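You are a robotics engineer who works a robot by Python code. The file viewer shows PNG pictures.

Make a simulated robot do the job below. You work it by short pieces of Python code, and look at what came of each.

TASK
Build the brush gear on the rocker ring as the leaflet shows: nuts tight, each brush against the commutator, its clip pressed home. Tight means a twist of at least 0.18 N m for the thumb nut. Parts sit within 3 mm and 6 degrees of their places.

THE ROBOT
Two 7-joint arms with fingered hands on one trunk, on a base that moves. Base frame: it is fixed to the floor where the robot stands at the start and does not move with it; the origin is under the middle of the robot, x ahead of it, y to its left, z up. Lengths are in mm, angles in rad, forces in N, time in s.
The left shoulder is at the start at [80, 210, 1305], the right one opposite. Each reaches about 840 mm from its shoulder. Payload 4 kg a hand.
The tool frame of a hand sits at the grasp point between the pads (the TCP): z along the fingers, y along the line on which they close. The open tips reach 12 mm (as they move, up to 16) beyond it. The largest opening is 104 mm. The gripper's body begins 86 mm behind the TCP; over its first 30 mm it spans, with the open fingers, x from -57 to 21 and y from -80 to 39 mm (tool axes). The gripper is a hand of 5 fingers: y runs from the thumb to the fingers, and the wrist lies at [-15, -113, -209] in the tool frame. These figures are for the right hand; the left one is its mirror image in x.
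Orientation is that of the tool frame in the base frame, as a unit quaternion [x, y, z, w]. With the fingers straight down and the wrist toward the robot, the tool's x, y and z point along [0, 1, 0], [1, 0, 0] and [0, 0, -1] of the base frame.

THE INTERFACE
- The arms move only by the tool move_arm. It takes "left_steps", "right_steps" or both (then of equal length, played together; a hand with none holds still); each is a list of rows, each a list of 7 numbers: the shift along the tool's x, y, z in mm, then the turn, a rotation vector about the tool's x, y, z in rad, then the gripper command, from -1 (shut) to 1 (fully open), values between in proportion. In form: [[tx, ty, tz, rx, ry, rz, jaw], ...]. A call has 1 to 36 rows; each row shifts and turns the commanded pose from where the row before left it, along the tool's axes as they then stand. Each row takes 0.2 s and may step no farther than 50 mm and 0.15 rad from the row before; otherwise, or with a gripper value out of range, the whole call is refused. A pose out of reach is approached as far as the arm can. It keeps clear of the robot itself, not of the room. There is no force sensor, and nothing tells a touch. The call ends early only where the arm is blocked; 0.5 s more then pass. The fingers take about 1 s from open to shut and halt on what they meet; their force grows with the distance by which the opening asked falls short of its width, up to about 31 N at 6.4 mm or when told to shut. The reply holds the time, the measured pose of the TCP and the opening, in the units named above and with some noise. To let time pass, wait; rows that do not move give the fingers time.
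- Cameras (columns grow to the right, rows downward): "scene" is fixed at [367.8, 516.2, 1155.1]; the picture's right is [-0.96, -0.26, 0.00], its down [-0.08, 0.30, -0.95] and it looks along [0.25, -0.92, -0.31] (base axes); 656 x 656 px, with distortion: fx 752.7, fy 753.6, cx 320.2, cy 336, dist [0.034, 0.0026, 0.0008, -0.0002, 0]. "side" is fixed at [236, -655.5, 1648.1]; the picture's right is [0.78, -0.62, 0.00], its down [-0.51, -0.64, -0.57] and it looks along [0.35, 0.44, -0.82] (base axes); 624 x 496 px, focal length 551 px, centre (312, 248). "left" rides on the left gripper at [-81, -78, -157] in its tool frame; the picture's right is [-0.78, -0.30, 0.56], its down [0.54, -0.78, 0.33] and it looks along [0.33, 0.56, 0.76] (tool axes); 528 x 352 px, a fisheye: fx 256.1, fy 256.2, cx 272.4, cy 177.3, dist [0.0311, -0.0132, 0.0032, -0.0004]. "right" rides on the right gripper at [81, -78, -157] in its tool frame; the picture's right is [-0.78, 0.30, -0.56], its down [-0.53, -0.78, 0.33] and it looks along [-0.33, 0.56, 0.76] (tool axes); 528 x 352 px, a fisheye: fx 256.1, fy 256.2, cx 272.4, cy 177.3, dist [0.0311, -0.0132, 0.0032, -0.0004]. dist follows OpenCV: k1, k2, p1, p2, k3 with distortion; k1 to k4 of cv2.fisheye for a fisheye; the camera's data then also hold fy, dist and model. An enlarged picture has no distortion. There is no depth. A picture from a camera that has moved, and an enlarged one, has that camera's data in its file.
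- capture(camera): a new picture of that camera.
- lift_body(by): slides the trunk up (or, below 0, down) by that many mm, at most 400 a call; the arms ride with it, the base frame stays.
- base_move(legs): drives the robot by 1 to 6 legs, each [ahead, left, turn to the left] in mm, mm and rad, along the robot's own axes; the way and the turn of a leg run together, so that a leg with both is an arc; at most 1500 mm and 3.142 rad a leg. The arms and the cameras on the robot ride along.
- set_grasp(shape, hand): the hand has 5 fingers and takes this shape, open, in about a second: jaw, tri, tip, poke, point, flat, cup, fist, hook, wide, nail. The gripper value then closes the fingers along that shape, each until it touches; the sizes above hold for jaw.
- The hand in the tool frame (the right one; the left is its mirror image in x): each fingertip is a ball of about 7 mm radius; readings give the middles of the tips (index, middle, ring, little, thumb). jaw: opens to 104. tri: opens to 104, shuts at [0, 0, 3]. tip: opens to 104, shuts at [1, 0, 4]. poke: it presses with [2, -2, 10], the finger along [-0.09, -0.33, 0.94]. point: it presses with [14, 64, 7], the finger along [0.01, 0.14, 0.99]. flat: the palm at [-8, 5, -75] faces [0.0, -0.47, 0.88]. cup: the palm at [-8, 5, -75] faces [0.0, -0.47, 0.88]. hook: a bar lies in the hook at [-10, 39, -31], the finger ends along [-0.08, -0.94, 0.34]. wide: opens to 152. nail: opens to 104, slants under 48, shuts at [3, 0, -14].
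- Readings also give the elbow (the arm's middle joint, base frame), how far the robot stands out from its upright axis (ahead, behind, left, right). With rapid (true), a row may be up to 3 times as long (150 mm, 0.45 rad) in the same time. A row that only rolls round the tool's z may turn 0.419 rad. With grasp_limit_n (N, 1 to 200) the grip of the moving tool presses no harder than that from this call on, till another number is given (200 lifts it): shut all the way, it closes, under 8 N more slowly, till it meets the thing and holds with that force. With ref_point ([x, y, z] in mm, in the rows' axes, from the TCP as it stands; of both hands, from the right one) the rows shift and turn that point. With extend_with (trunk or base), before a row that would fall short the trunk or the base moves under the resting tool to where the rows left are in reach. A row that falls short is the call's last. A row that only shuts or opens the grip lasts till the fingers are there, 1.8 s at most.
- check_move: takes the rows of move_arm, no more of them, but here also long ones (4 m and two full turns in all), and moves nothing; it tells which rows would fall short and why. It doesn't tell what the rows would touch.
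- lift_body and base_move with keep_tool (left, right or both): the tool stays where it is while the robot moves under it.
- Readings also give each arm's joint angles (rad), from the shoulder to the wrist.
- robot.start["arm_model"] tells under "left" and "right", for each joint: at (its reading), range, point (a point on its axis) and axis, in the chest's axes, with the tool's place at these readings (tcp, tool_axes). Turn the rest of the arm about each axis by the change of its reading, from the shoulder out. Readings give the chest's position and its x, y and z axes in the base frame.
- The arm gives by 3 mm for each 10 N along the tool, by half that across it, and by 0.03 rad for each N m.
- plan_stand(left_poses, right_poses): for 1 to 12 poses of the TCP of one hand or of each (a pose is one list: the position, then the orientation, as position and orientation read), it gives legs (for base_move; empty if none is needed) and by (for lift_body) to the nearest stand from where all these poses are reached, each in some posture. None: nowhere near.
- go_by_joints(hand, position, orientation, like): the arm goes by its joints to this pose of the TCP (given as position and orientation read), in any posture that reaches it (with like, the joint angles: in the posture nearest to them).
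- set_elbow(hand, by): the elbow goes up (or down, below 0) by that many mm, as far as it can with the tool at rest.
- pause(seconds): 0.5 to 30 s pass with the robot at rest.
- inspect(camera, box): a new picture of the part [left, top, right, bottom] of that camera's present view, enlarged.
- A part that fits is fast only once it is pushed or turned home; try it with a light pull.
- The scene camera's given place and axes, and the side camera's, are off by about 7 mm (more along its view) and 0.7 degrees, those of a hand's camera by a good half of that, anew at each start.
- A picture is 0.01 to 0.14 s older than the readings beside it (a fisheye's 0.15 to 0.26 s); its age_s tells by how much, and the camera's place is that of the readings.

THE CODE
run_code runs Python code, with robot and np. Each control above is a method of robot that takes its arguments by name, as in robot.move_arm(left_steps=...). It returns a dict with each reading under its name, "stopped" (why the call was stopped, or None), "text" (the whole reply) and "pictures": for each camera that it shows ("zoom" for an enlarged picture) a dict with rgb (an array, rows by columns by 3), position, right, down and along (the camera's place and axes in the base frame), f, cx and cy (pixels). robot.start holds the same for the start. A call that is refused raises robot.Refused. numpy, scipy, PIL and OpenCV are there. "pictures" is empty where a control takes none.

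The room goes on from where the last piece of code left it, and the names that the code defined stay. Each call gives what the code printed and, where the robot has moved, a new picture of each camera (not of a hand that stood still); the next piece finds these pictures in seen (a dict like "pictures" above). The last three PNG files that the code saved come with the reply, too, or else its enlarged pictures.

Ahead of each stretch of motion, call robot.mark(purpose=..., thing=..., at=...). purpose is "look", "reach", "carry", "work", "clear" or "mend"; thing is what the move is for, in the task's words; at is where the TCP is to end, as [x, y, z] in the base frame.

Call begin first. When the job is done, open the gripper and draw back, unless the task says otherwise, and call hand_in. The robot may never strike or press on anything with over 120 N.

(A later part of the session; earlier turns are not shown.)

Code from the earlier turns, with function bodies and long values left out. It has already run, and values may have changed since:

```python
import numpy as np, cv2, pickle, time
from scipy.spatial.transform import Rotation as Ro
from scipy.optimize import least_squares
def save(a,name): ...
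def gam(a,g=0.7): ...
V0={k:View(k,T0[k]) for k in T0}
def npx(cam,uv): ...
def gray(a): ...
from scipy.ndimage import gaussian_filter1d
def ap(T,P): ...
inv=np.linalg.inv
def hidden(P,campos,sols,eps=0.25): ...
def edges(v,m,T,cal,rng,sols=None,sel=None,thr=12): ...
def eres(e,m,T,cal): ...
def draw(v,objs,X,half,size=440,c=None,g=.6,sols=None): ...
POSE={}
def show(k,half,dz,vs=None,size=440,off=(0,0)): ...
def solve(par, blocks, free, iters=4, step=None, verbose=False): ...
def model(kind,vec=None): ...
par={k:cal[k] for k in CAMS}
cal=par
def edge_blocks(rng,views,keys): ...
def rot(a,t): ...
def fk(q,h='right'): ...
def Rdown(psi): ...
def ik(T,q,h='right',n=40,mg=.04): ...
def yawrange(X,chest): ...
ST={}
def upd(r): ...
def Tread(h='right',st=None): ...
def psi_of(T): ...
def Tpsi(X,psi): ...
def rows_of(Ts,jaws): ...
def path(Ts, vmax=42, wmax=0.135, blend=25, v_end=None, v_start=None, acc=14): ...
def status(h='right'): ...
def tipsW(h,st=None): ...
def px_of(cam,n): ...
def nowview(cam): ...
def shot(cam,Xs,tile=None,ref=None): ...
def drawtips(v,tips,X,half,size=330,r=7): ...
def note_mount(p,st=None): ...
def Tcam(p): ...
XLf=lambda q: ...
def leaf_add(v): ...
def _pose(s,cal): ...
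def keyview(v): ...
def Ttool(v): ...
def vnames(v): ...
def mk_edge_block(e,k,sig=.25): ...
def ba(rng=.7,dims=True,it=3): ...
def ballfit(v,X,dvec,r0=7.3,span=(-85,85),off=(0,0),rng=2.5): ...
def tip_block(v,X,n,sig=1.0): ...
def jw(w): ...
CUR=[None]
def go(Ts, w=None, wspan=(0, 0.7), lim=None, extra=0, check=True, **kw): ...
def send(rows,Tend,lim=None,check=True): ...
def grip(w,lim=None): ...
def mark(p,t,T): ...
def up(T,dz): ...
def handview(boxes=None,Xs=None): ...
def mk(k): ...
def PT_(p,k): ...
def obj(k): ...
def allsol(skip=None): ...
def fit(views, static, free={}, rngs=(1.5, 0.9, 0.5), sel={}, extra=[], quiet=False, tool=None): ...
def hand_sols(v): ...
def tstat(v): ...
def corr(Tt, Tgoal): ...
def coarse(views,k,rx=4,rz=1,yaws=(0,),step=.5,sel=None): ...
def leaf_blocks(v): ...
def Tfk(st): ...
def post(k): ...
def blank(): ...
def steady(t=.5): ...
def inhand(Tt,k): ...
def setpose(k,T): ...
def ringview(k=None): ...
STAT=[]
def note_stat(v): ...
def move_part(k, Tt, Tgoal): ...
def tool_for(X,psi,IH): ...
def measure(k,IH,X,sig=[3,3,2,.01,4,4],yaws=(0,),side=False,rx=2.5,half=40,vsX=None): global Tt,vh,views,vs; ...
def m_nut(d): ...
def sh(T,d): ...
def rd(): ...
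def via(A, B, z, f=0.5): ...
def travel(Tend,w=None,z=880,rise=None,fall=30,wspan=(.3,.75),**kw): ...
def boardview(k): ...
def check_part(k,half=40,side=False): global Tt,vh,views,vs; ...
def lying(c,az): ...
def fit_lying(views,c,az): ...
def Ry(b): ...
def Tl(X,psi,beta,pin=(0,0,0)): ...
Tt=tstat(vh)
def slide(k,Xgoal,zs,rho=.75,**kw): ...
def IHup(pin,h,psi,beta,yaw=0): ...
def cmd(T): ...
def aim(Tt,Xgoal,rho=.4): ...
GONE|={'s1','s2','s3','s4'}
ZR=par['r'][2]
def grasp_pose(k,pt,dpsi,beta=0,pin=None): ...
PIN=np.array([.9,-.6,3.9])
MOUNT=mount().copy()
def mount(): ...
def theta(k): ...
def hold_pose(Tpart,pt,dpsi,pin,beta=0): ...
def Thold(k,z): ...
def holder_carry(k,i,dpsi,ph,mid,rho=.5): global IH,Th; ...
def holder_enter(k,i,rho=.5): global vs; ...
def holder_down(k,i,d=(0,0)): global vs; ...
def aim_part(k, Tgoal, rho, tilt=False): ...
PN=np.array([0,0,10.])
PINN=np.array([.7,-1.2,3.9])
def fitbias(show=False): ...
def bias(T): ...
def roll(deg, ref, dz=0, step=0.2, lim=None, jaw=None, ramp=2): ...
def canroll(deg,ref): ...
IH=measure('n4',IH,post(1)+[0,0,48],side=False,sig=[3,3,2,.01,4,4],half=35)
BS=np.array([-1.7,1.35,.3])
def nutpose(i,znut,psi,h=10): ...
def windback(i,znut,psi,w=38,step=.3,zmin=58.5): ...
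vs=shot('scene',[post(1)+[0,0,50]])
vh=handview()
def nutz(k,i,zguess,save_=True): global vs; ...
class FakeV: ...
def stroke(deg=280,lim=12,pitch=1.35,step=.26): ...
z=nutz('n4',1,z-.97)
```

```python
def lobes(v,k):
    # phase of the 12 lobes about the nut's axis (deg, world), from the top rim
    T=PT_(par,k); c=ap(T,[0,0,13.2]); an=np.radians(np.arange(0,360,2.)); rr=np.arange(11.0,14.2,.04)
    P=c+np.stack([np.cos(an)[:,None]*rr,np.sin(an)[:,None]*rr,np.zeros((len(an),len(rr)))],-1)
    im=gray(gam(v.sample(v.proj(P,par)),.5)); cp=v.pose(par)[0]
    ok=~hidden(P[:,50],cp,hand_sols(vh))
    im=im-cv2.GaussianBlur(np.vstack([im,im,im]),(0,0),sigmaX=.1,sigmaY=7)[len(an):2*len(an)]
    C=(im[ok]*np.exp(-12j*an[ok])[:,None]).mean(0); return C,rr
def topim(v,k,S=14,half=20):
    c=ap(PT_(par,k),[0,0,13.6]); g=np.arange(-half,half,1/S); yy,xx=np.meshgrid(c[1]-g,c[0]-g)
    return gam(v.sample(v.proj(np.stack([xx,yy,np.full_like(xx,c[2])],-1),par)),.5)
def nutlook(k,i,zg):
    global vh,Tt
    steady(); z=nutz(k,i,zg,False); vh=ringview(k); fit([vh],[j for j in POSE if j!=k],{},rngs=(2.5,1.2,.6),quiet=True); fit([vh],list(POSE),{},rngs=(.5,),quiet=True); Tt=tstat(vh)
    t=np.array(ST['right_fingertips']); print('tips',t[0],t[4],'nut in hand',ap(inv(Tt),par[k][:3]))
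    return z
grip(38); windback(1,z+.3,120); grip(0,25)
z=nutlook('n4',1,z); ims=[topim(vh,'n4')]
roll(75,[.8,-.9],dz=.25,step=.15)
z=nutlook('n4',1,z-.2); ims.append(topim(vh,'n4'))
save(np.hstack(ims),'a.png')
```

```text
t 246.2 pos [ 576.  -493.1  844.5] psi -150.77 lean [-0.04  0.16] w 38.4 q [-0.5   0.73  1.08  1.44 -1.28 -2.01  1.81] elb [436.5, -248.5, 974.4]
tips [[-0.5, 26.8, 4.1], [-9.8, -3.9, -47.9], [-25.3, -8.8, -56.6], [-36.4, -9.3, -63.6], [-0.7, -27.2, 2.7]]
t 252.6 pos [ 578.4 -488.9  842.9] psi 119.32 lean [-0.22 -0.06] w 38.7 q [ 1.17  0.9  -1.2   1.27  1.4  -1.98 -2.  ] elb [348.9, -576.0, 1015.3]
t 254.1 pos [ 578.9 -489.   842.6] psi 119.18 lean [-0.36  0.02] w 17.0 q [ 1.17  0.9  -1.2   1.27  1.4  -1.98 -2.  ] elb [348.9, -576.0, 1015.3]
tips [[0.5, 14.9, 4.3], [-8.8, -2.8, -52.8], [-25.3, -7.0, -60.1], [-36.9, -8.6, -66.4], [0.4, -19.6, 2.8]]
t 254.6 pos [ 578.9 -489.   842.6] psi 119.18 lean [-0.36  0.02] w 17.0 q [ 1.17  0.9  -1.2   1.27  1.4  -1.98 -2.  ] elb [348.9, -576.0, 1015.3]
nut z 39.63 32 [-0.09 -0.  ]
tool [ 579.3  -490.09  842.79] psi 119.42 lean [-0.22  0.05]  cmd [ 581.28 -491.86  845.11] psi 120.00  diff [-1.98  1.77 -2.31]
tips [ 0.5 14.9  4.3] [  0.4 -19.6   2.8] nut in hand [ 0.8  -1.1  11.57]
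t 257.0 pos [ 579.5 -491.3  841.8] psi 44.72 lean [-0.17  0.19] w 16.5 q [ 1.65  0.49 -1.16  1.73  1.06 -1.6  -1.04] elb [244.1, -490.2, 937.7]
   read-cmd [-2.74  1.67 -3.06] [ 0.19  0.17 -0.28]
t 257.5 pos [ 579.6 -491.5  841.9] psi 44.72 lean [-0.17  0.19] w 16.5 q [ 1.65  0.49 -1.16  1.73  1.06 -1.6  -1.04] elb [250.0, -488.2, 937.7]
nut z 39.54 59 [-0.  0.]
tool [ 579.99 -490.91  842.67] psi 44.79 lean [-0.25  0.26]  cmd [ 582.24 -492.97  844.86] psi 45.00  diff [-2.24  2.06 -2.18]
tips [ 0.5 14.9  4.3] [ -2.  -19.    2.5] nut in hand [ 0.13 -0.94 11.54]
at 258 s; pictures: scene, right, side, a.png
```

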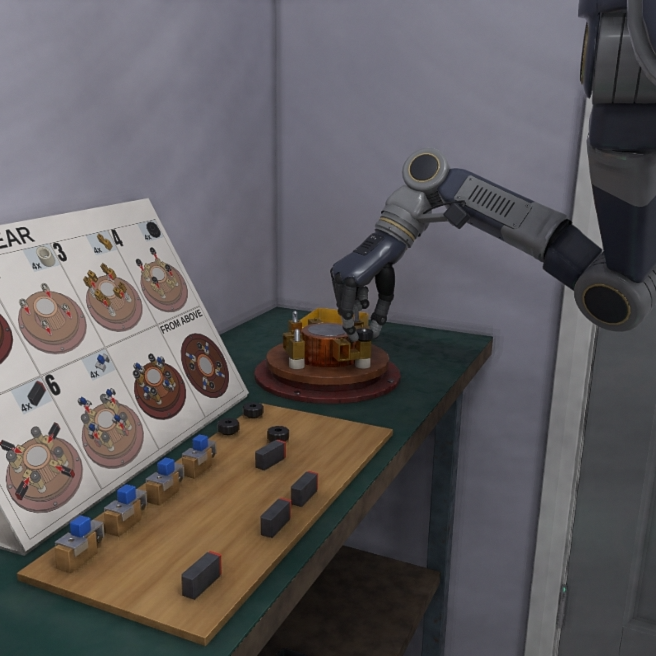

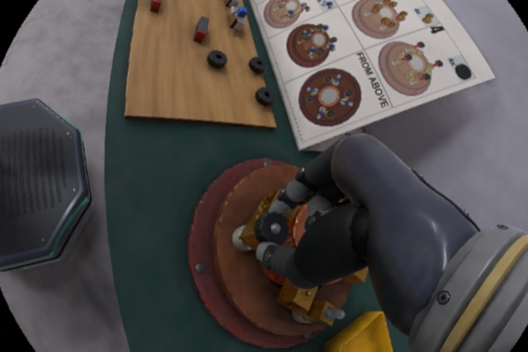

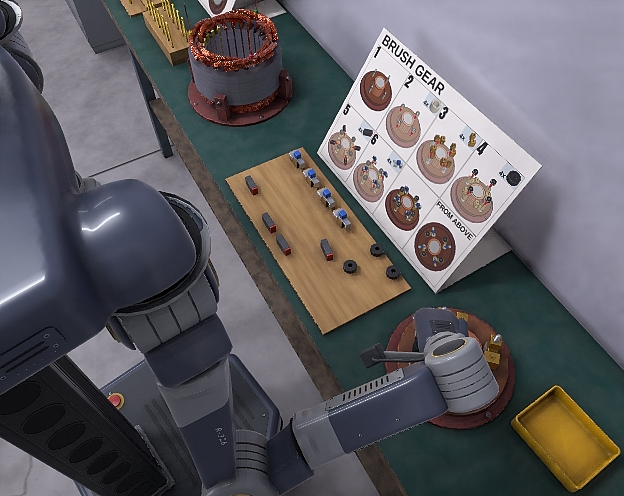

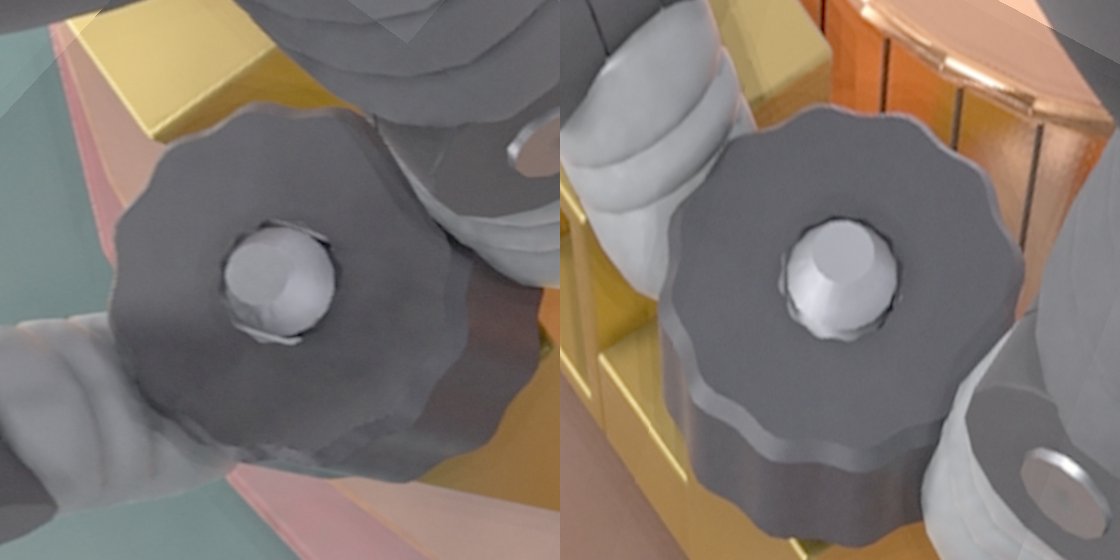

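```python
def phase(v,k):
    c=ap(PT_(par,k),[0,0,13.1]); cp=v.pose(par)[0]; a0=np.arctan2(*(c-cp)[1::-1]); an=a0+np.radians(np.arange(-62,63,1.)); rr=np.arange(11.6,14.4,.03)
    P=c+np.stack([np.cos(an)[:,None]*rr,np.sin(an)[:,None]*rr,np.zeros((len(an),len(rr)))],-1)
    im=gam(v.sample(v.proj(P,par)),.5); g=np.linalg.norm(gaussian_filter1d(im,3,axis=1,order=1),axis=2); g[:,:8]=0; g[:,-8:]=0
    r=rr[g.argmax(1)]; w=np.clip(g.max(1),0,2.5); A=np.stack([np.ones_like(an),np.cos(an),np.sin(an),np.cos(12*an),np.sin(12*an)],1)
    x=least_squares(lambda x:(A@x-r)*w/.15,[13,0,0,0,0],loss='cauchy').x
    return np.degrees(np.arctan2(x[4],x[3]))/12%30,np.hypot(x[3],x[4])
p0=phase(vh,'n4'); ps0=psi_of(Tt); print(p0)
roll(20,[.8,-.9],dz=-.8,step=.08)
z=nutlook('n4',1,z); ims=[ims[-1],topim(vh,'n4')]; p1=phase(vh,'n4'); print(p1,'nut turned (mod 30)',(p0[0]-p1[0])%30,'hand',ps0-psi_of(Tt))
save(np.hstack(ims),'a.png')
```

```text
(np.float64(6.942573085120138), np.float64(0.1513177825934413))
t 259.0 pos [ 580.5 -491.   843.4] psi 25.16 lean [0.18 0.29] w 16.5 q [ 1.67  0.25 -1.03  1.87  0.77 -1.59 -0.87] elb [253.6, -417.4, 912.2]
   read-cmd [-1.69  2.38 -2.26] [ 0.29 -0.18  0.16]
t 259.5 pos [ 580.5 -491.   843.5] psi 25.16 lean [0.18 0.29] w 16.5 q [ 1.67  0.25 -1.03  1.87  0.77 -1.59 -0.87] elb [253.6, -417.4, 912.2]
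nut z 39.56 58 [0.19 0.01]
tool [ 580.26 -491.68  842.95] psi 25.00 lean [0.08 0.4 ]  cmd [ 582.19 -493.38  845.66] psi 25.00  diff [-1.93  1.71 -2.7 ]
tips [-0.1 16.   4.1] [ -1.1 -19.    2.7] nut in hand [ 0.54 -0.74 11.81]
(np.float64(16.458916194636984), np.float64(0.3120902371973836)) nut turned (mod 30) 20.483656890483154 hand 19.788402217935694
at 260 s; pictures: scene, right, side, a.png
```

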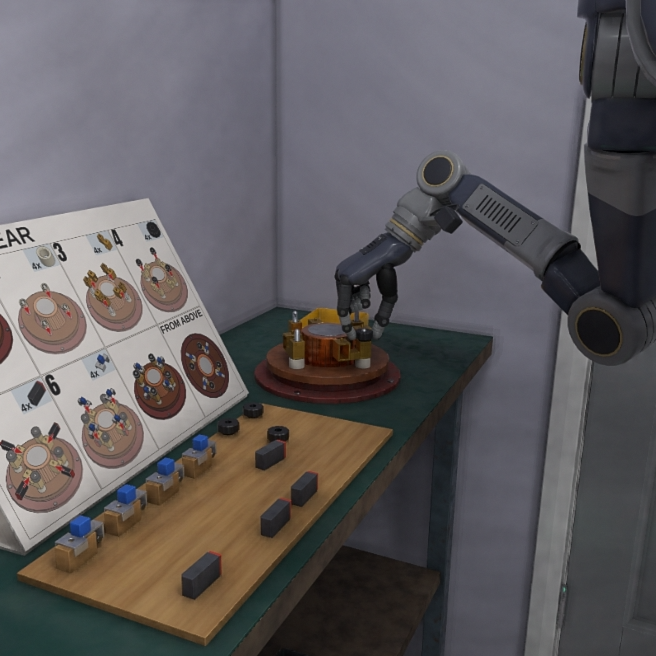

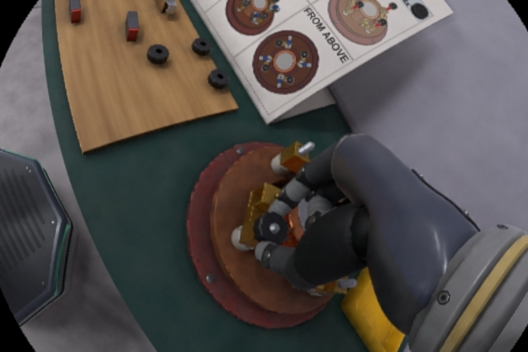

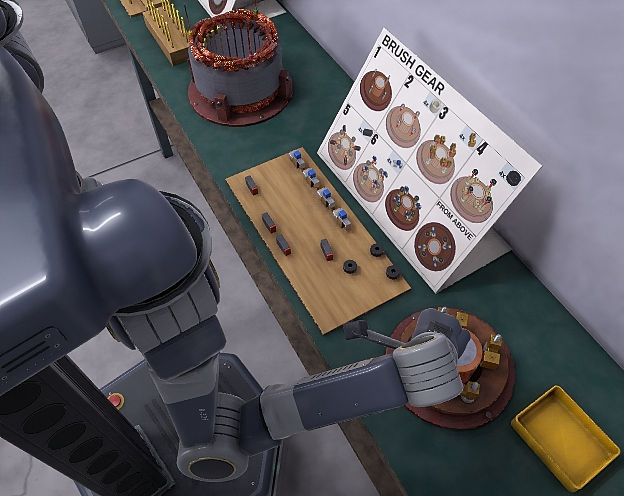

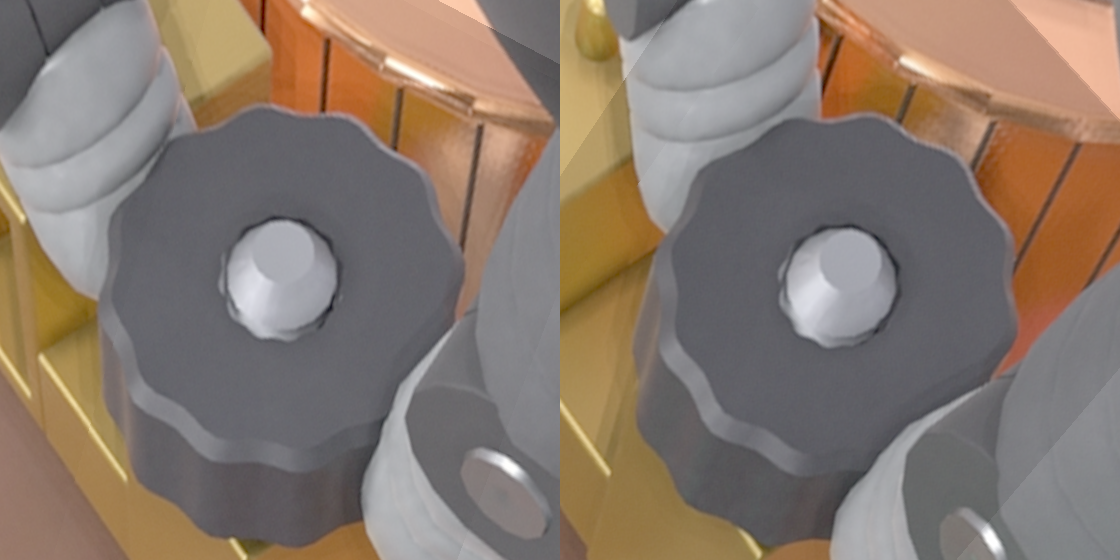

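```python
def phase(v,k):
    c=ap(PT_(par,k),[0,0,13.6]); an=np.radians(np.arange(0,360,1.)); rr=np.arange(9.5,14.6,.03)
    P=c+np.stack([np.cos(an)[:,None]*rr,np.sin(an)[:,None]*rr,np.zeros((len(an),len(rr)))],-1)
    im=cv2.GaussianBlur(gam(v.sample(v.proj(P,par)),.5),(0,0),sigmaX=2,sigmaY=.8)
    ref=im[:,10:45].mean(1); d=np.linalg.norm(im-ref[:,None],axis=2); hit=d>9; j=hit.argmax(1); r=rr[j]
    ok=hit.any(1)&(r>11.2)&(r<13.9)&(np.linalg.norm(ref-np.median(ref,0),axis=1)<14)
    base=gaussian_filter1d(np.where(ok,r,0),14,mode='wrap')/(gaussian_filter1d(ok*1.,14,mode='wrap')+1e-6)
    ok&=gaussian_filter1d(ok*1.,6,mode='wrap')>.8; e=np.clip(r-base,-.5,.5)
    C=(e[ok]*np.exp(12j*an[ok])).mean(); return float(np.degrees(np.angle(C))/12%30),round(float(2*abs(C)),2),int(ok.sum())
NL=[(psi_of(Tt),phase(vh,'n4'))]; print(NL)
def nutstep(k,i,deg,dz=0):
    global z
    roll(deg,[.8,-.9],dz=dz,step=.08); z=nutlook(k,i,z); p=phase(vh,k); a=psi_of(Tt)
    print('>>> hand %.1f nut(mod30) %.1f'%(NL[-1][0]-a,(NL[-1][1][0]-p[0])%30),p,'yaw lag %.2f'%(a-psi_of(CUR[0]))); NL.append((a,p))
    return topim(vh,k)
ims=[topim(vh,'n4'),nutstep('n4',1,22,dz=2.3)]
save(np.hstack(ims),'a.png')
```

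```text
[(np.float64(25.000589697276023), (17.119342016035702, 0.28, 292))]
t 261.0 pos [ 581.  -492.   841.6] psi 3.16 lean [0.07 0.41] w 16.6 q [ 1.57  0.03 -0.89  2.    0.44 -1.51 -0.64] elb [261.7, -348.8, 903.1]
   read-cmd [-0.98  1.79 -1.76] [ 0.41 -0.07  0.16]
t 261.5 pos [ 581.  -492.3  841.6] psi 3.16 lean [0.07 0.25] w 16.6 q [ 1.57  0.03 -0.89  2.    0.44 -1.51 -0.64] elb [261.7, -348.8, 903.1]
nut z 39.56 60 [0.02 0.  ]
tool [ 580.26 -491.77  842.52] psi 3.09 lean [-0.02  0.27]  cmd [ 581.98 -493.79  843.36] psi 3.00  diff [-1.72  2.02 -0.83]
tips [ 0.  15.1  4.2] [ -1.  -19.2   3.7] nut in hand [ 0.34 -1.03 11.37]
>>> hand 21.9 nut(mod30) 17.4 (29.677559365637098, 0.26, 308) yaw lag 0.09
at 261 s; pictures: scene, right, side, a.png
```

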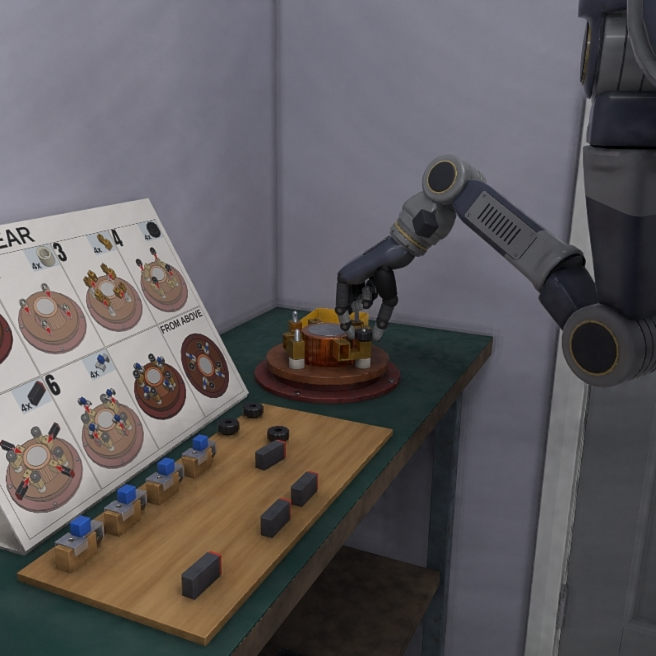

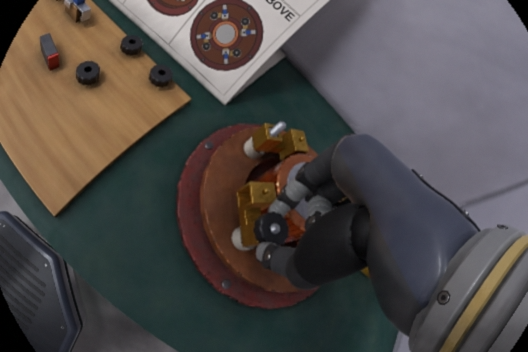

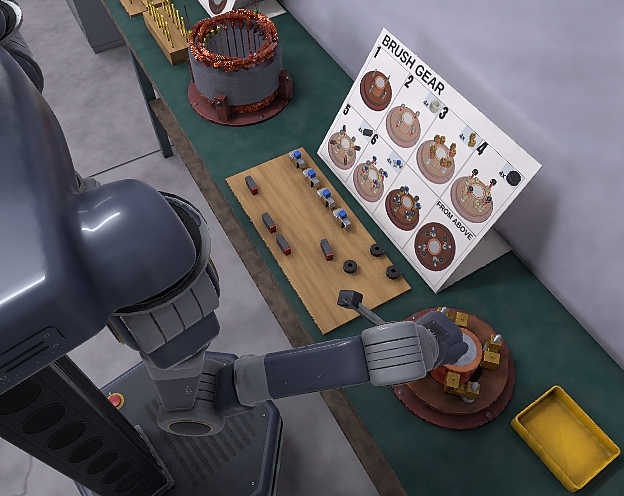

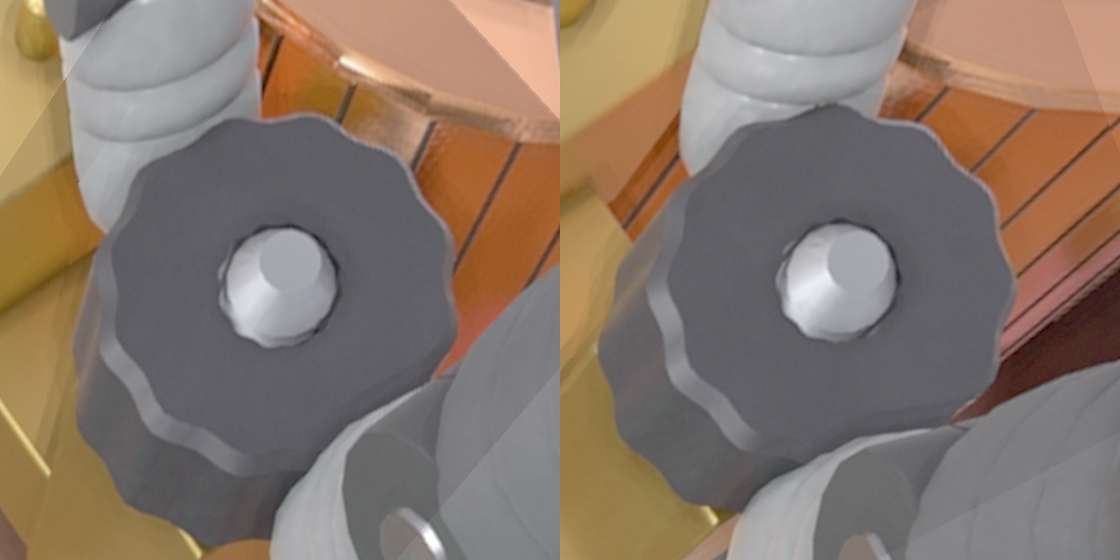

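```python
ims=[nutstep('n4',1,24,dz=.3)]
if (NL[-2][1][0]-NL[-1][1][0])%30>8: ims.append(nutstep('n4',1,24,dz=0))
save(np.hstack(ims),'a.png')
```

```text
t 263.1 pos [ 578.  -495.   841.6] psi -21.19 lean [-0.09 -0.48] w 16.3 q [ 1.51 -0.14 -0.92  2.08  0.04 -1.37 -0.26] elb [258.0, -305.2, 908.6]
   read-cmd [-3.59 -0.89 -1.46] [-0.48  0.09 -0.19]
t 263.6 pos [ 578.  -495.1  841.6] psi -21.19 lean [-0.09 -0.48] w 16.2 q [ 1.51 -0.14 -0.92  2.08  0.04 -1.37 -0.26] elb [256.4, -304.5, 910.3]
nut z 39.49 53 [-0.11 -0.01]
tool [ 578.45 -495.63  842.09] psi -21.30 lean [-0.25 -0.61]  cmd [ 581.59 -494.11  843.06] psi -21.00  diff [-3.14 -1.53 -0.97]
tips [ 0.  15.1  4.2] [ -1.6 -18.2   3. ] nut in hand [ 4.26 -0.94 10.96]
>>> hand 24.4 nut(mod30) 8.5 (21.174783356636475, 0.27, 284) yaw lag -0.30
t 265.8 pos [ 577.3 -505.3  841.3] psi -46.46 lean [-0.17 -0.81] w 3.9 q [ 1.48 -0.16 -1.06  2.07 -0.36 -1.37  0.3 ] elb [251.5, -302.4, 911.3]
   read-cmd [ -3.81 -11.06  -1.76] [-0.81  0.16 -1.46]
t 266.3 pos [ 577.3 -505.3  841.2] psi -46.46 lean [-0.21 -0.7 ] w 4.0 q [ 1.48 -0.16 -1.06  2.07 -0.36 -1.37  0.3 ] elb [251.5, -302.4, 911.3]
nut z 39.51 64 [0.12 0.01]
tool [ 576.85 -504.77  842.13] psi -46.40 lean [-0.32 -0.89]  cmd [ 581.11 -494.24  843.06] psi -45.00  diff [ -4.26 -10.53  -0.93]
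tips [2.3 5.7 2.9] [-4.7  7.3 -5.1] nut in hand [11.15 -8.05 10.8 ]
>>> hand 25.1 nut(mod30) 29.2 (21.99599810446896, 0.28, 247) yaw lag -1.40
at 266 s; pictures: scene, right, side, a.png
```

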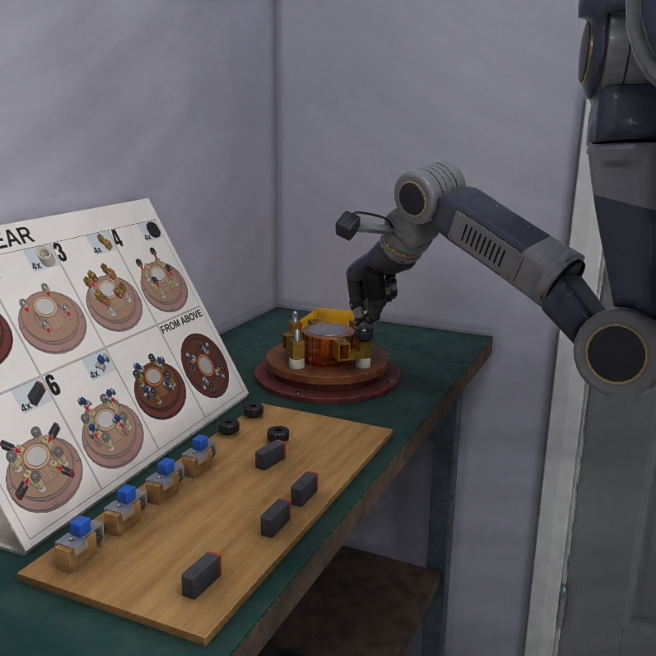

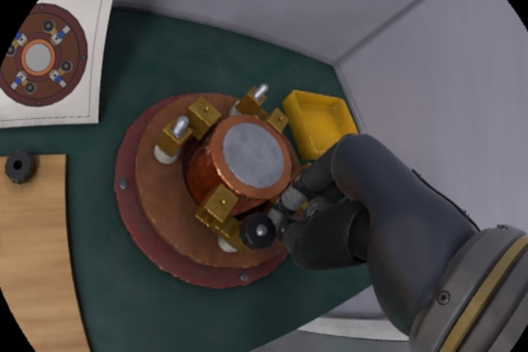

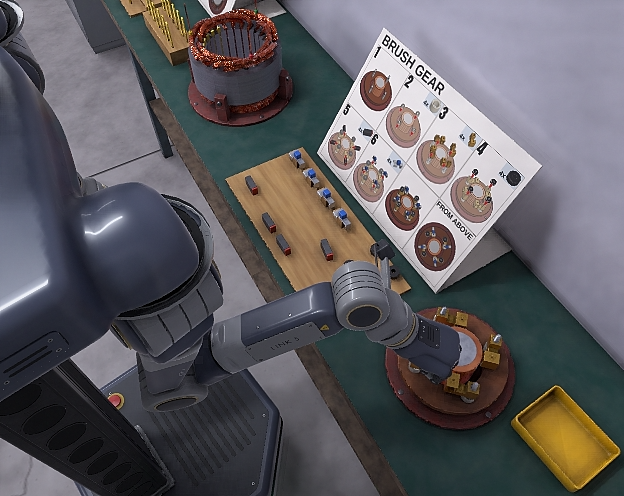

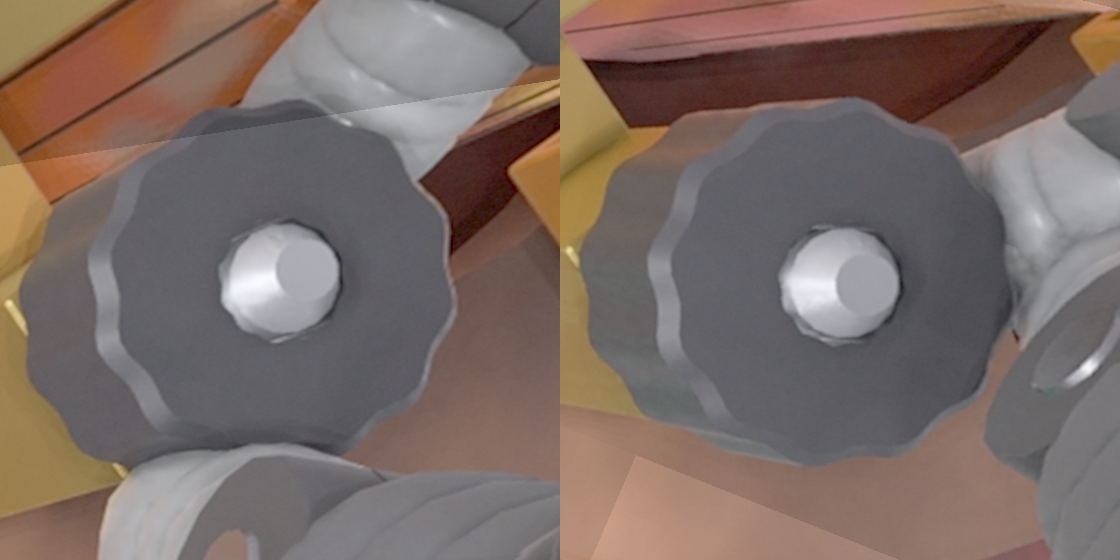

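```python
mark('clear','thumb nut',sh(CUR[0],[-2.5,-16,40]))
go([sh(CUR[0],[-2.5,-16,1]),sh(CUR[0],[-2.5,-17,38])],vmax=14,acc=6,blend=4); rd(); print(ST['right_fingertips'])
z=nutz('n4',1,39.5)
vs=shot('scene',[post(1)+[0,0,30],post(0)+[0,0,30]]); vd=shot('side',[post(1)+[0,0,30],par['r'][:3]])
save(np.hstack([draw(v,[obj(j) for j in POSE],post(1)+[10,5,30],45,600) for v in(vs,vd)]),'b.png')
```

```text
t 268.7 pos [ 577.7 -508.   879.7] psi -45.44 lean [-0.15  0.06] w 0.0 q [ 1.45  0.06 -1.1   2.14 -0.22 -1.58  0.4 ] elb [262.0, -368.9, 904.7]
   read-cmd [-0.91  3.24 -1.36] [ 0.06  0.15 -0.44]
[[3.6, -8.2, -0.7], [-9.7, -0.5, -53.1], [-24.9, -5.8, -62.3], [-35.7, -7.3, -68.4], [-7.0, 6.2, 0.1]]
nut z 39.42 65 [0.14 0.01]
at 269 s; pictures: scene, right, side, a.png, b.png
```

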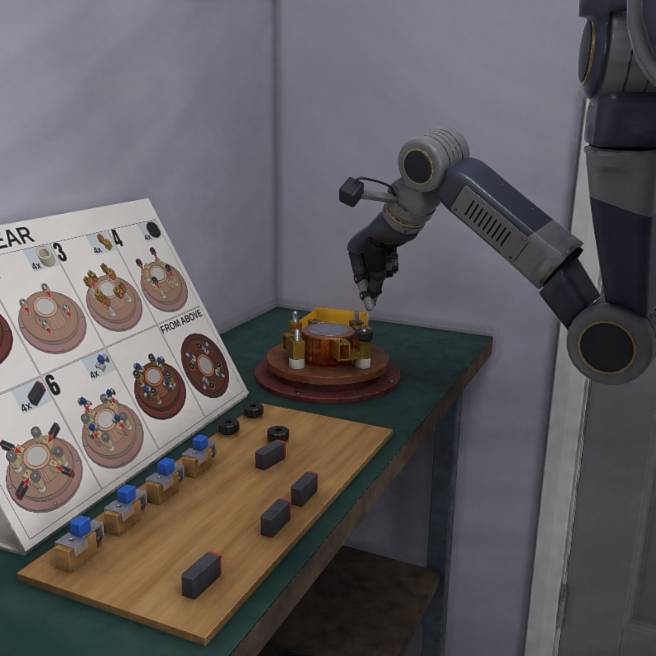

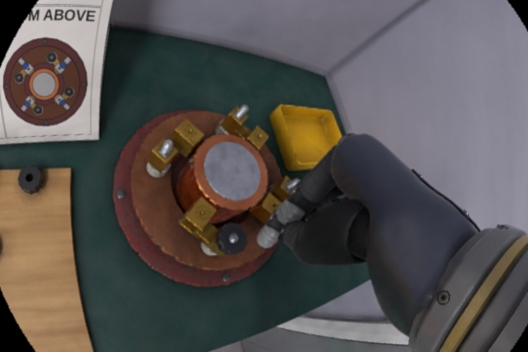

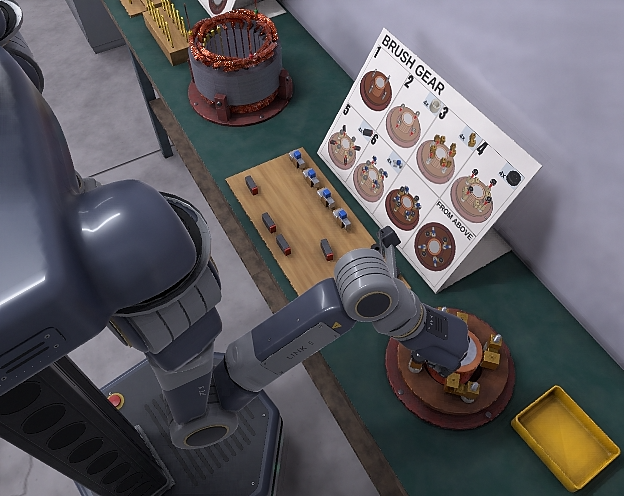

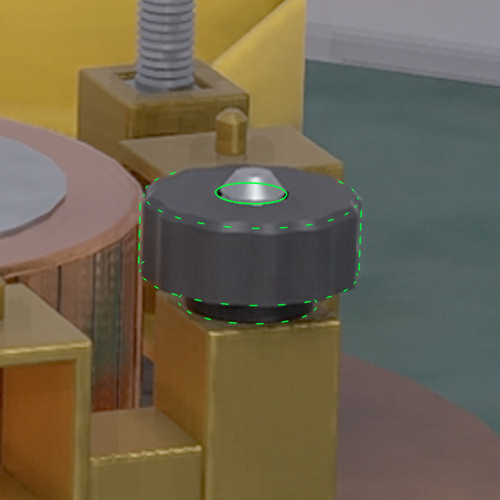

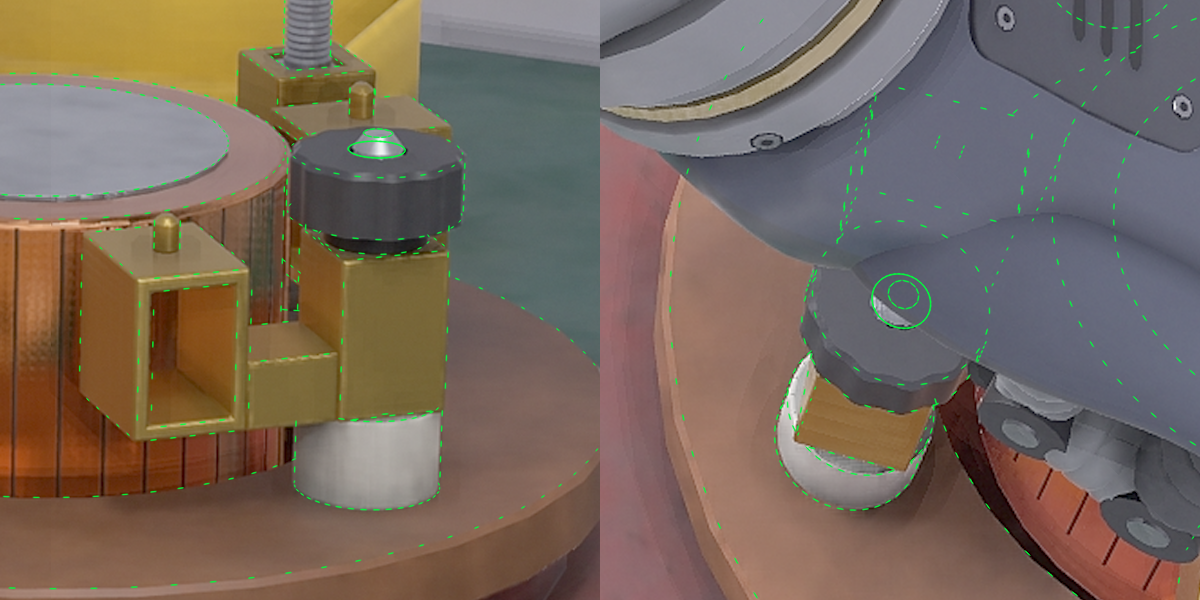

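```python
print('wall',[V0['side'].onz(npx('side',uv),760,cal) for uv in[(512,252),(623,369)]])
Tg=Tl(ap(PT_(par,'n2'),PN),115,0,PIN)
mark('reach','thumb nut',Tg)
r=go([Tl([615,-440,885],20,0),Tl([670,-350,865],95,0),cmd(up(Tg,50)),cmd(up(Tg,26))],w=38,wspan=(0,.3),blend=30); steady()
check_part('n2',half=40); print(ST['right_fingertips'])
```

```text
wall [array([ 908.62, -435.21,  760.  ]), array([ 866.81, -711.96,  760.  ])]
t 274.1 pos [ 689.7 -329.9  803.1] psi 114.60 lean [0.09 0.14] w 38.4 q [ 0.61  0.93 -1.11  0.95  1.44 -1.65 -1.78] elb [455.5, -506.8, 1019.9]
t 274.6 pos [ 689.8 -330.   803.3] psi 114.60 lean [0.09 0.14] w 38.4 q [ 0.61  0.93 -1.11  0.96  1.44 -1.65 -1.78] elb [459.5, -506.4, 1016.8]
ri/s4:34,0.13 ri/n1:54,0.07 ri/n3:84,0.10 ri/h1:51,0.11 ri/b2:60,0.21 ri/b3:63,0.18 ri/b4:63,0.19 ri/c1:20,0.14 ri/r:51,0.11 ri/n2:86,0.10 sc/n2:70,0.09
v53 [-0.91 -0.26 -0.56  1.95  1.67 -2.18] +- [0.02 0.03 0.05 0.35 0.48 0.12]
n2 [ 686.29 -328.64  767.78   -0.  ] +- [0.03 0.05 0.04 0.01]
tool [ 689.79 -329.08  804.13] psi 114.48 lean [0.03 0.21]  cmd [ 688.07 -329.57  806.16] psi 115.00  diff [ 1.73  0.48 -2.03]
   read-cmd [ 1.73 -0.43 -2.86] [ 0.14 -0.09 -0.4 ]
moved [-0.14  0.04  0.01  0.  ]
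[[0.7, 26.4, 3.8], [-9.5, -3.0, -47.2], [-25.9, -6.9, -55.6], [-36.2, -8.2, -61.7], [-0.2, -27.6, 2.9]]
at 275 s; pictures: scene, right, side, a.png
```

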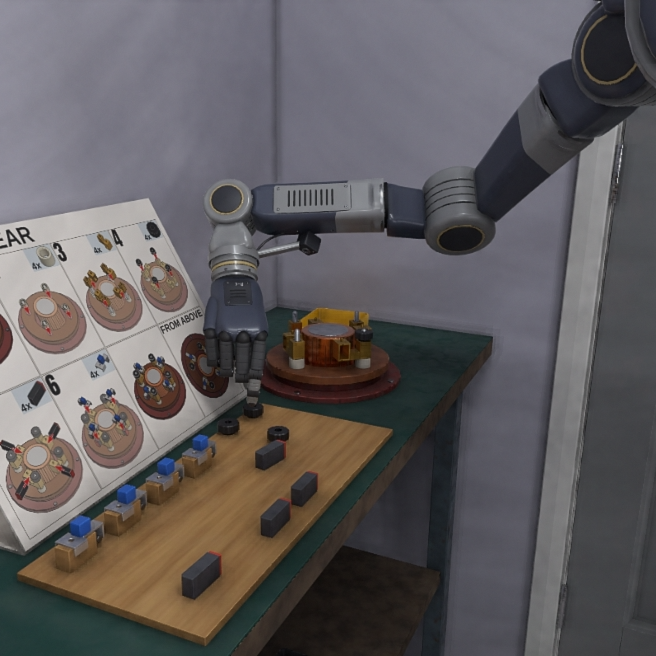

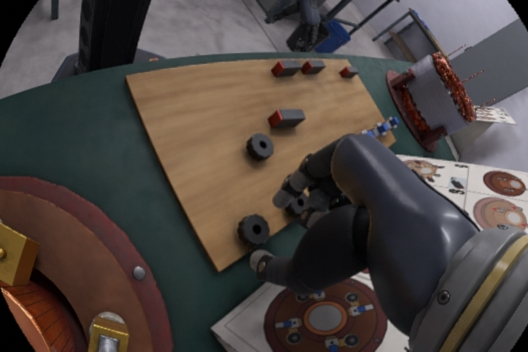

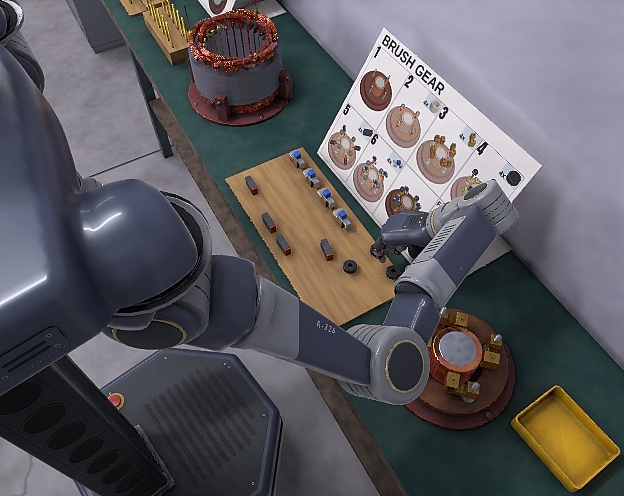

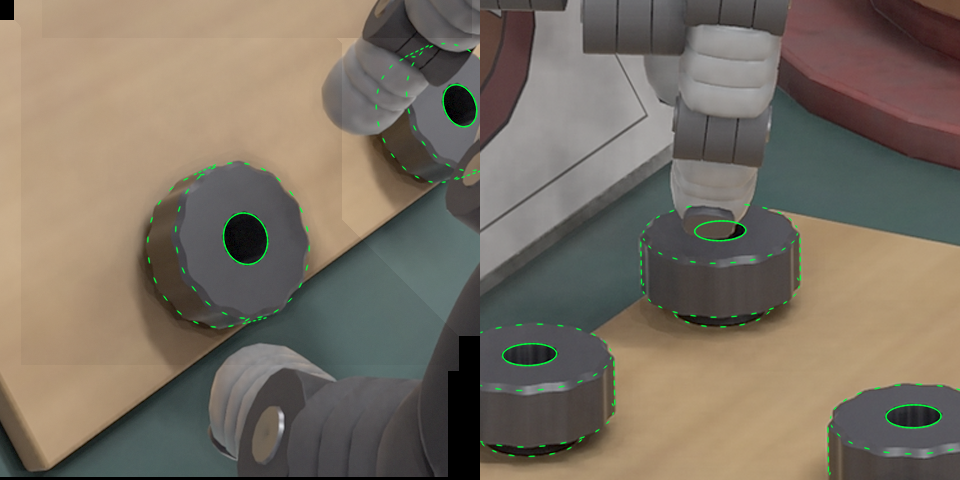

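```python
def bias(T): return np.array([-1.6,1.35,.5])
def nut_carry(k,i,psi,mid):
    global IH
    GONE.add(k)
    go([aim(Tt,Tg[:3,3],.15)],vmax=10,acc=4); rd()
    grip(0,12); assert 17<ST['right_width']<27
    Th=Tl(post(i)+[0,0,55.6+5+10],psi,0,PINN)
    mark('carry','thumb nut',up(Th,-15))
    go([up(CUR[0],78)]+mid+[cmd(up(Th,22)),cmd(Th)],vmax=36,blend=30); steady(); rd()
    par[k]=np.zeros(6)
    IH=measure(k,IHup(PINN,10,psi,0),post(i)+[0,0,58],side=True,sig=[3,3,2,.01,4,4],half=35,rx=3.5); print('off',par[k][:3]-post(i))
print(robot.plan_stand(right_poses=[[*Tl(post(3)+[0,0,75],p,0,PINN)[:3,3],*Ro.from_matrix(Rdown(p)).as_quat()] for p in(110,-140)])['text'][:200])
nut_carry('n2',3,108,[Tl([693,-450,897],112,0)])
```

```text
legs: [[75.0, -75.0, 0.0]]
by: 0.0
t 275.7 pos [ 688.2 -328.2  780. ] psi 114.60 lean [0.06 0.25] w 38.4 q [ 0.59  0.9  -1.12  0.9   1.42 -1.61 -1.83] elb [455.5, -500.7, 1011.9]
   read-cmd [ 0.11  0.77 -1.55] [ 0.25 -0.06 -0.4 ]
t 276.6 pos [ 689.  -327.8  780.1] psi 114.60 lean [0.2  0.16] w 23.0 q [ 0.59  0.9  -1.12  0.9   1.41 -1.61 -1.83] elb [456.2, -500.7, 1013.2]
tips [[0.2, 18.5, 3.3], [-9.5, -3.0, -47.2], [-25.9, -6.9, -55.6], [-36.2, -8.2, -61.7], [-1.4, -22.8, 3.7]]
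t 280.0 pos [ 698.6 -548.5  862.6] psi 107.61 lean [0.06 0.36] w 21.5 q [ 0.79  1.2  -1.05  0.51  1.47 -1.87 -2.17] elb [459.8, -565.6, 1087.7]
t 280.5 pos [ 698.6 -548.7  862.2] psi 107.72 lean [0.08 0.24] w 21.5 q [ 0.79  1.2  -1.05  0.51  1.47 -1.87 -2.17] elb [459.8, -565.6, 1087.7]
   read-cmd [-3.34  1.03 -3.39] [ 0.24 -0.08 -0.28]
coarse n2 [-2.5  0.5  1. ] 0
ri/s1:22,0.25 ri/s2:44,0.15 ri/n1:25,0.11 ri/n3:93,0.11 ri/n4:84,0.17 ri/h1:84,0.18 ri/h2:122,0.13 ri/h3:111,0.09 ri/h4:68,0.22 ri/b1:17,0.04 ri/b2:16,0.08 ri/b3:27,0.12 ri/b4:62,0.10 ri/c2:40,0.08 ri/c3:85,0.16 ri/c4:97,0.15 ri/r:300,0.08 ri/s3:48,0.12 ri/n2:79,0.12 sc/n2:31,0.13 si/n2:10,0.04
v54 [ 1.3  -0.7   1.1  -2.12 -0.7  -0.03] +- [0.02 0.02 0.05 0.11 0.33 0.06]
n2 [ 696.63 -548.97  850.05   -0.32    1.05   -0.22] +- [0.08 0.14 0.08 0.01 0.56 0.44]
tool [ 699.65 -548.04  862.91] psi 107.68 lean [-0.    0.25]  cmd [ 701.94 -549.73  865.59] psi 108.00  diff [-2.29  1.69 -2.68]
in hand [ 3.18 -0.02 12.86]
off [-3.42  0.77 58.46]
at 280 s; pictures: scene, right, side, a.png
```

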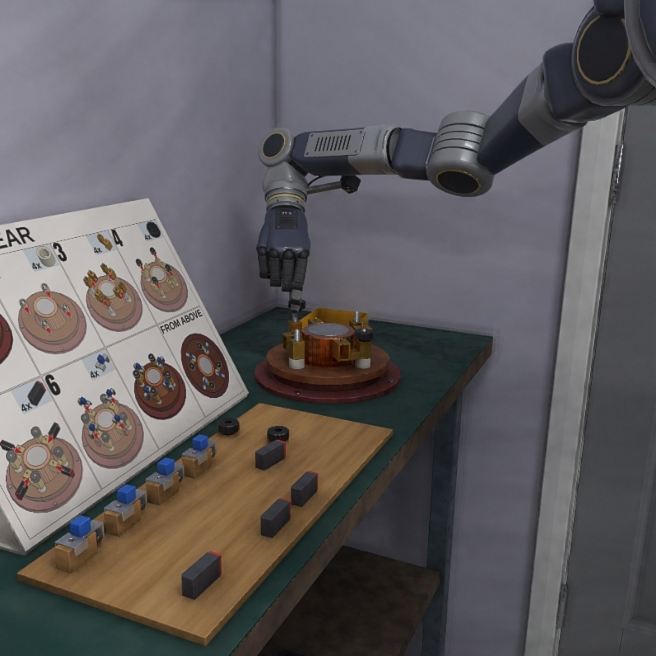

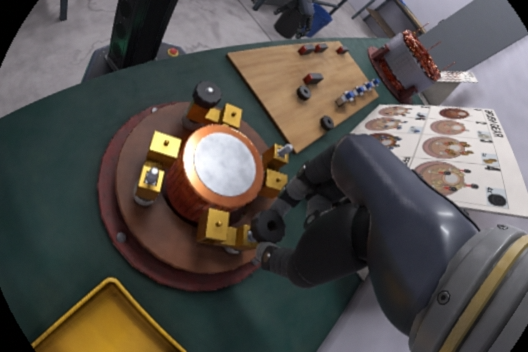

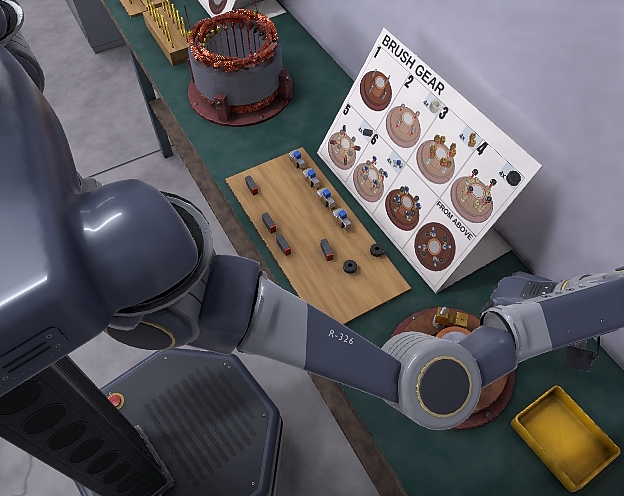

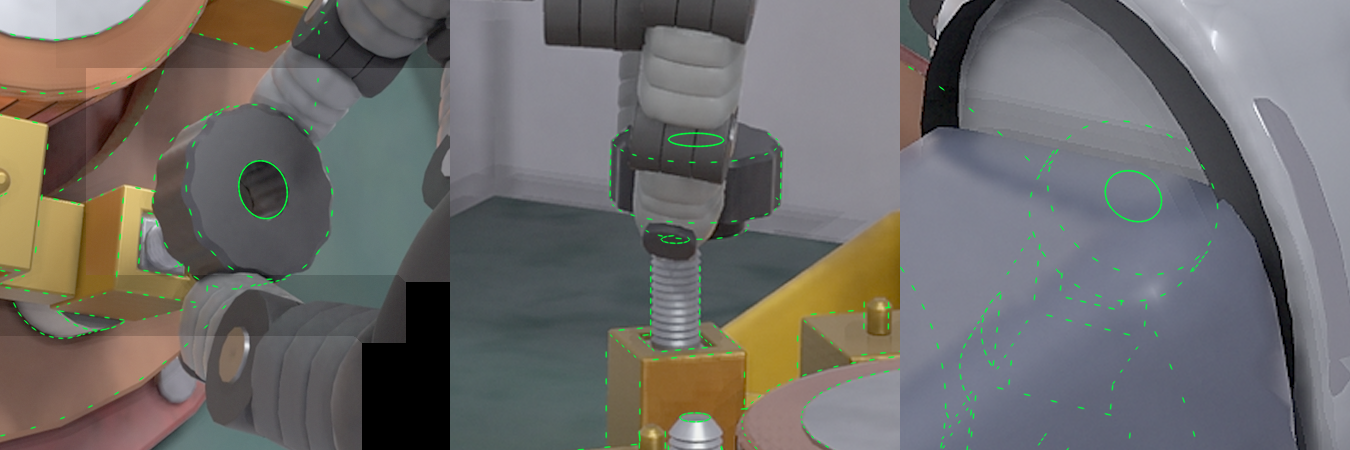

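```python
BS=np.array([-1.7,1.4,-1.2])
def bias(T): return BS.copy()
def nut_on(k,i,rho=.25):
    global IH
    slide(k,post(i),[57.5,52,42.3],rho=rho,vmax=2.2,acc=2,blend=1.5,v_start=1.5,v_end=1); steady(); rd()
    IH=measure(k,IH,post(i)+[0,0,48],side=False,sig=[3,3,2,.01,4,4],half=35); print('off',par[k][:3]-post(i)); STAT.pop()
nut_on('n2',3)
for d in(220,240,260): print(d,canroll(d,IH[:2,3])[:150])
```

```text
t 282.7 pos [ 703.7 -548.7  848.1] psi 107.72 lean [0.08 0.24] w 20.5 q [ 0.75  1.2  -1.05  0.43  1.46 -1.84 -2.23] elb [466.8, -557.2, 1089.9]
t 283.2 pos [ 703.9 -548.7  848. ] psi 107.61 lean [0.08 0.24] w 20.3 q [ 0.75  1.2  -1.05  0.43  1.46 -1.84 -2.23] elb [466.8, -557.2, 1089.9]
   read-cmd [-1.01  1.59 -0.32] [ 0.24 -0.08 -0.39]
coarse n2 [-0.5  0.5  0. ] 0
ri/s1:22,0.28 ri/s2:43,0.13 ri/n1:32,0.16 ri/n3:90,0.14 ri/n4:82,0.17 ri/h1:78,0.21 ri/h2:122,0.14 ri/h3:94,0.11 ri/h4:70,0.21 ri/b1:28,0.14 ri/b2:22,0.04 ri/b3:32,0.07 ri/b4:62,0.21 ri/c2:42,0.15 ri/c3:84,0.17 ri/c4:97,0.17 ri/r:293,0.09 ri/s3:50,0.12 ri/n2:76,0.12 sc/n2:32,0.12
v55 [ 0.52  0.78 -0.12 -0.6   0.12 -1.49] +- [0.02 0.02 0.05 0.11 0.31 0.06]
n2 [ 700.01 -549.82  835.72   -0.32   -0.23    0.13] +- [0.09 0.14 0.08 0.01 0.51 0.42]
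tool [ 703.53 -549.31  848.36] psi 107.67 lean [0.17 0.25]  cmd [ 704.91 -550.29  848.32] psi 108.00  diff [-1.38  0.97  0.04]
in hand [ 3.56  0.54 12.62]
off [-0.03 -0.08 44.13]
220 every row is in reach
right fingertips at the last pose, as now bent (base frame): [[690.0, -564.0, 842.0], [690.0, -544.0, 906.0], [675.0, -535.0, 91
240 every row is in reach
right fingertips at the last pose, as now bent (base frame): [[686.0, -560.0, 843.0], [692.0, -541.0, 906.0], [682.0, -527.0, 91
260 every row is in reach
right fingertips at the last pose, as now bent (base frame): [[683.0, -555.0, 843.0], [696.0, -539.0, 906.0], [691.0, -523.0, 91
at 283 s; pictures: scene, right, side, a.png
```

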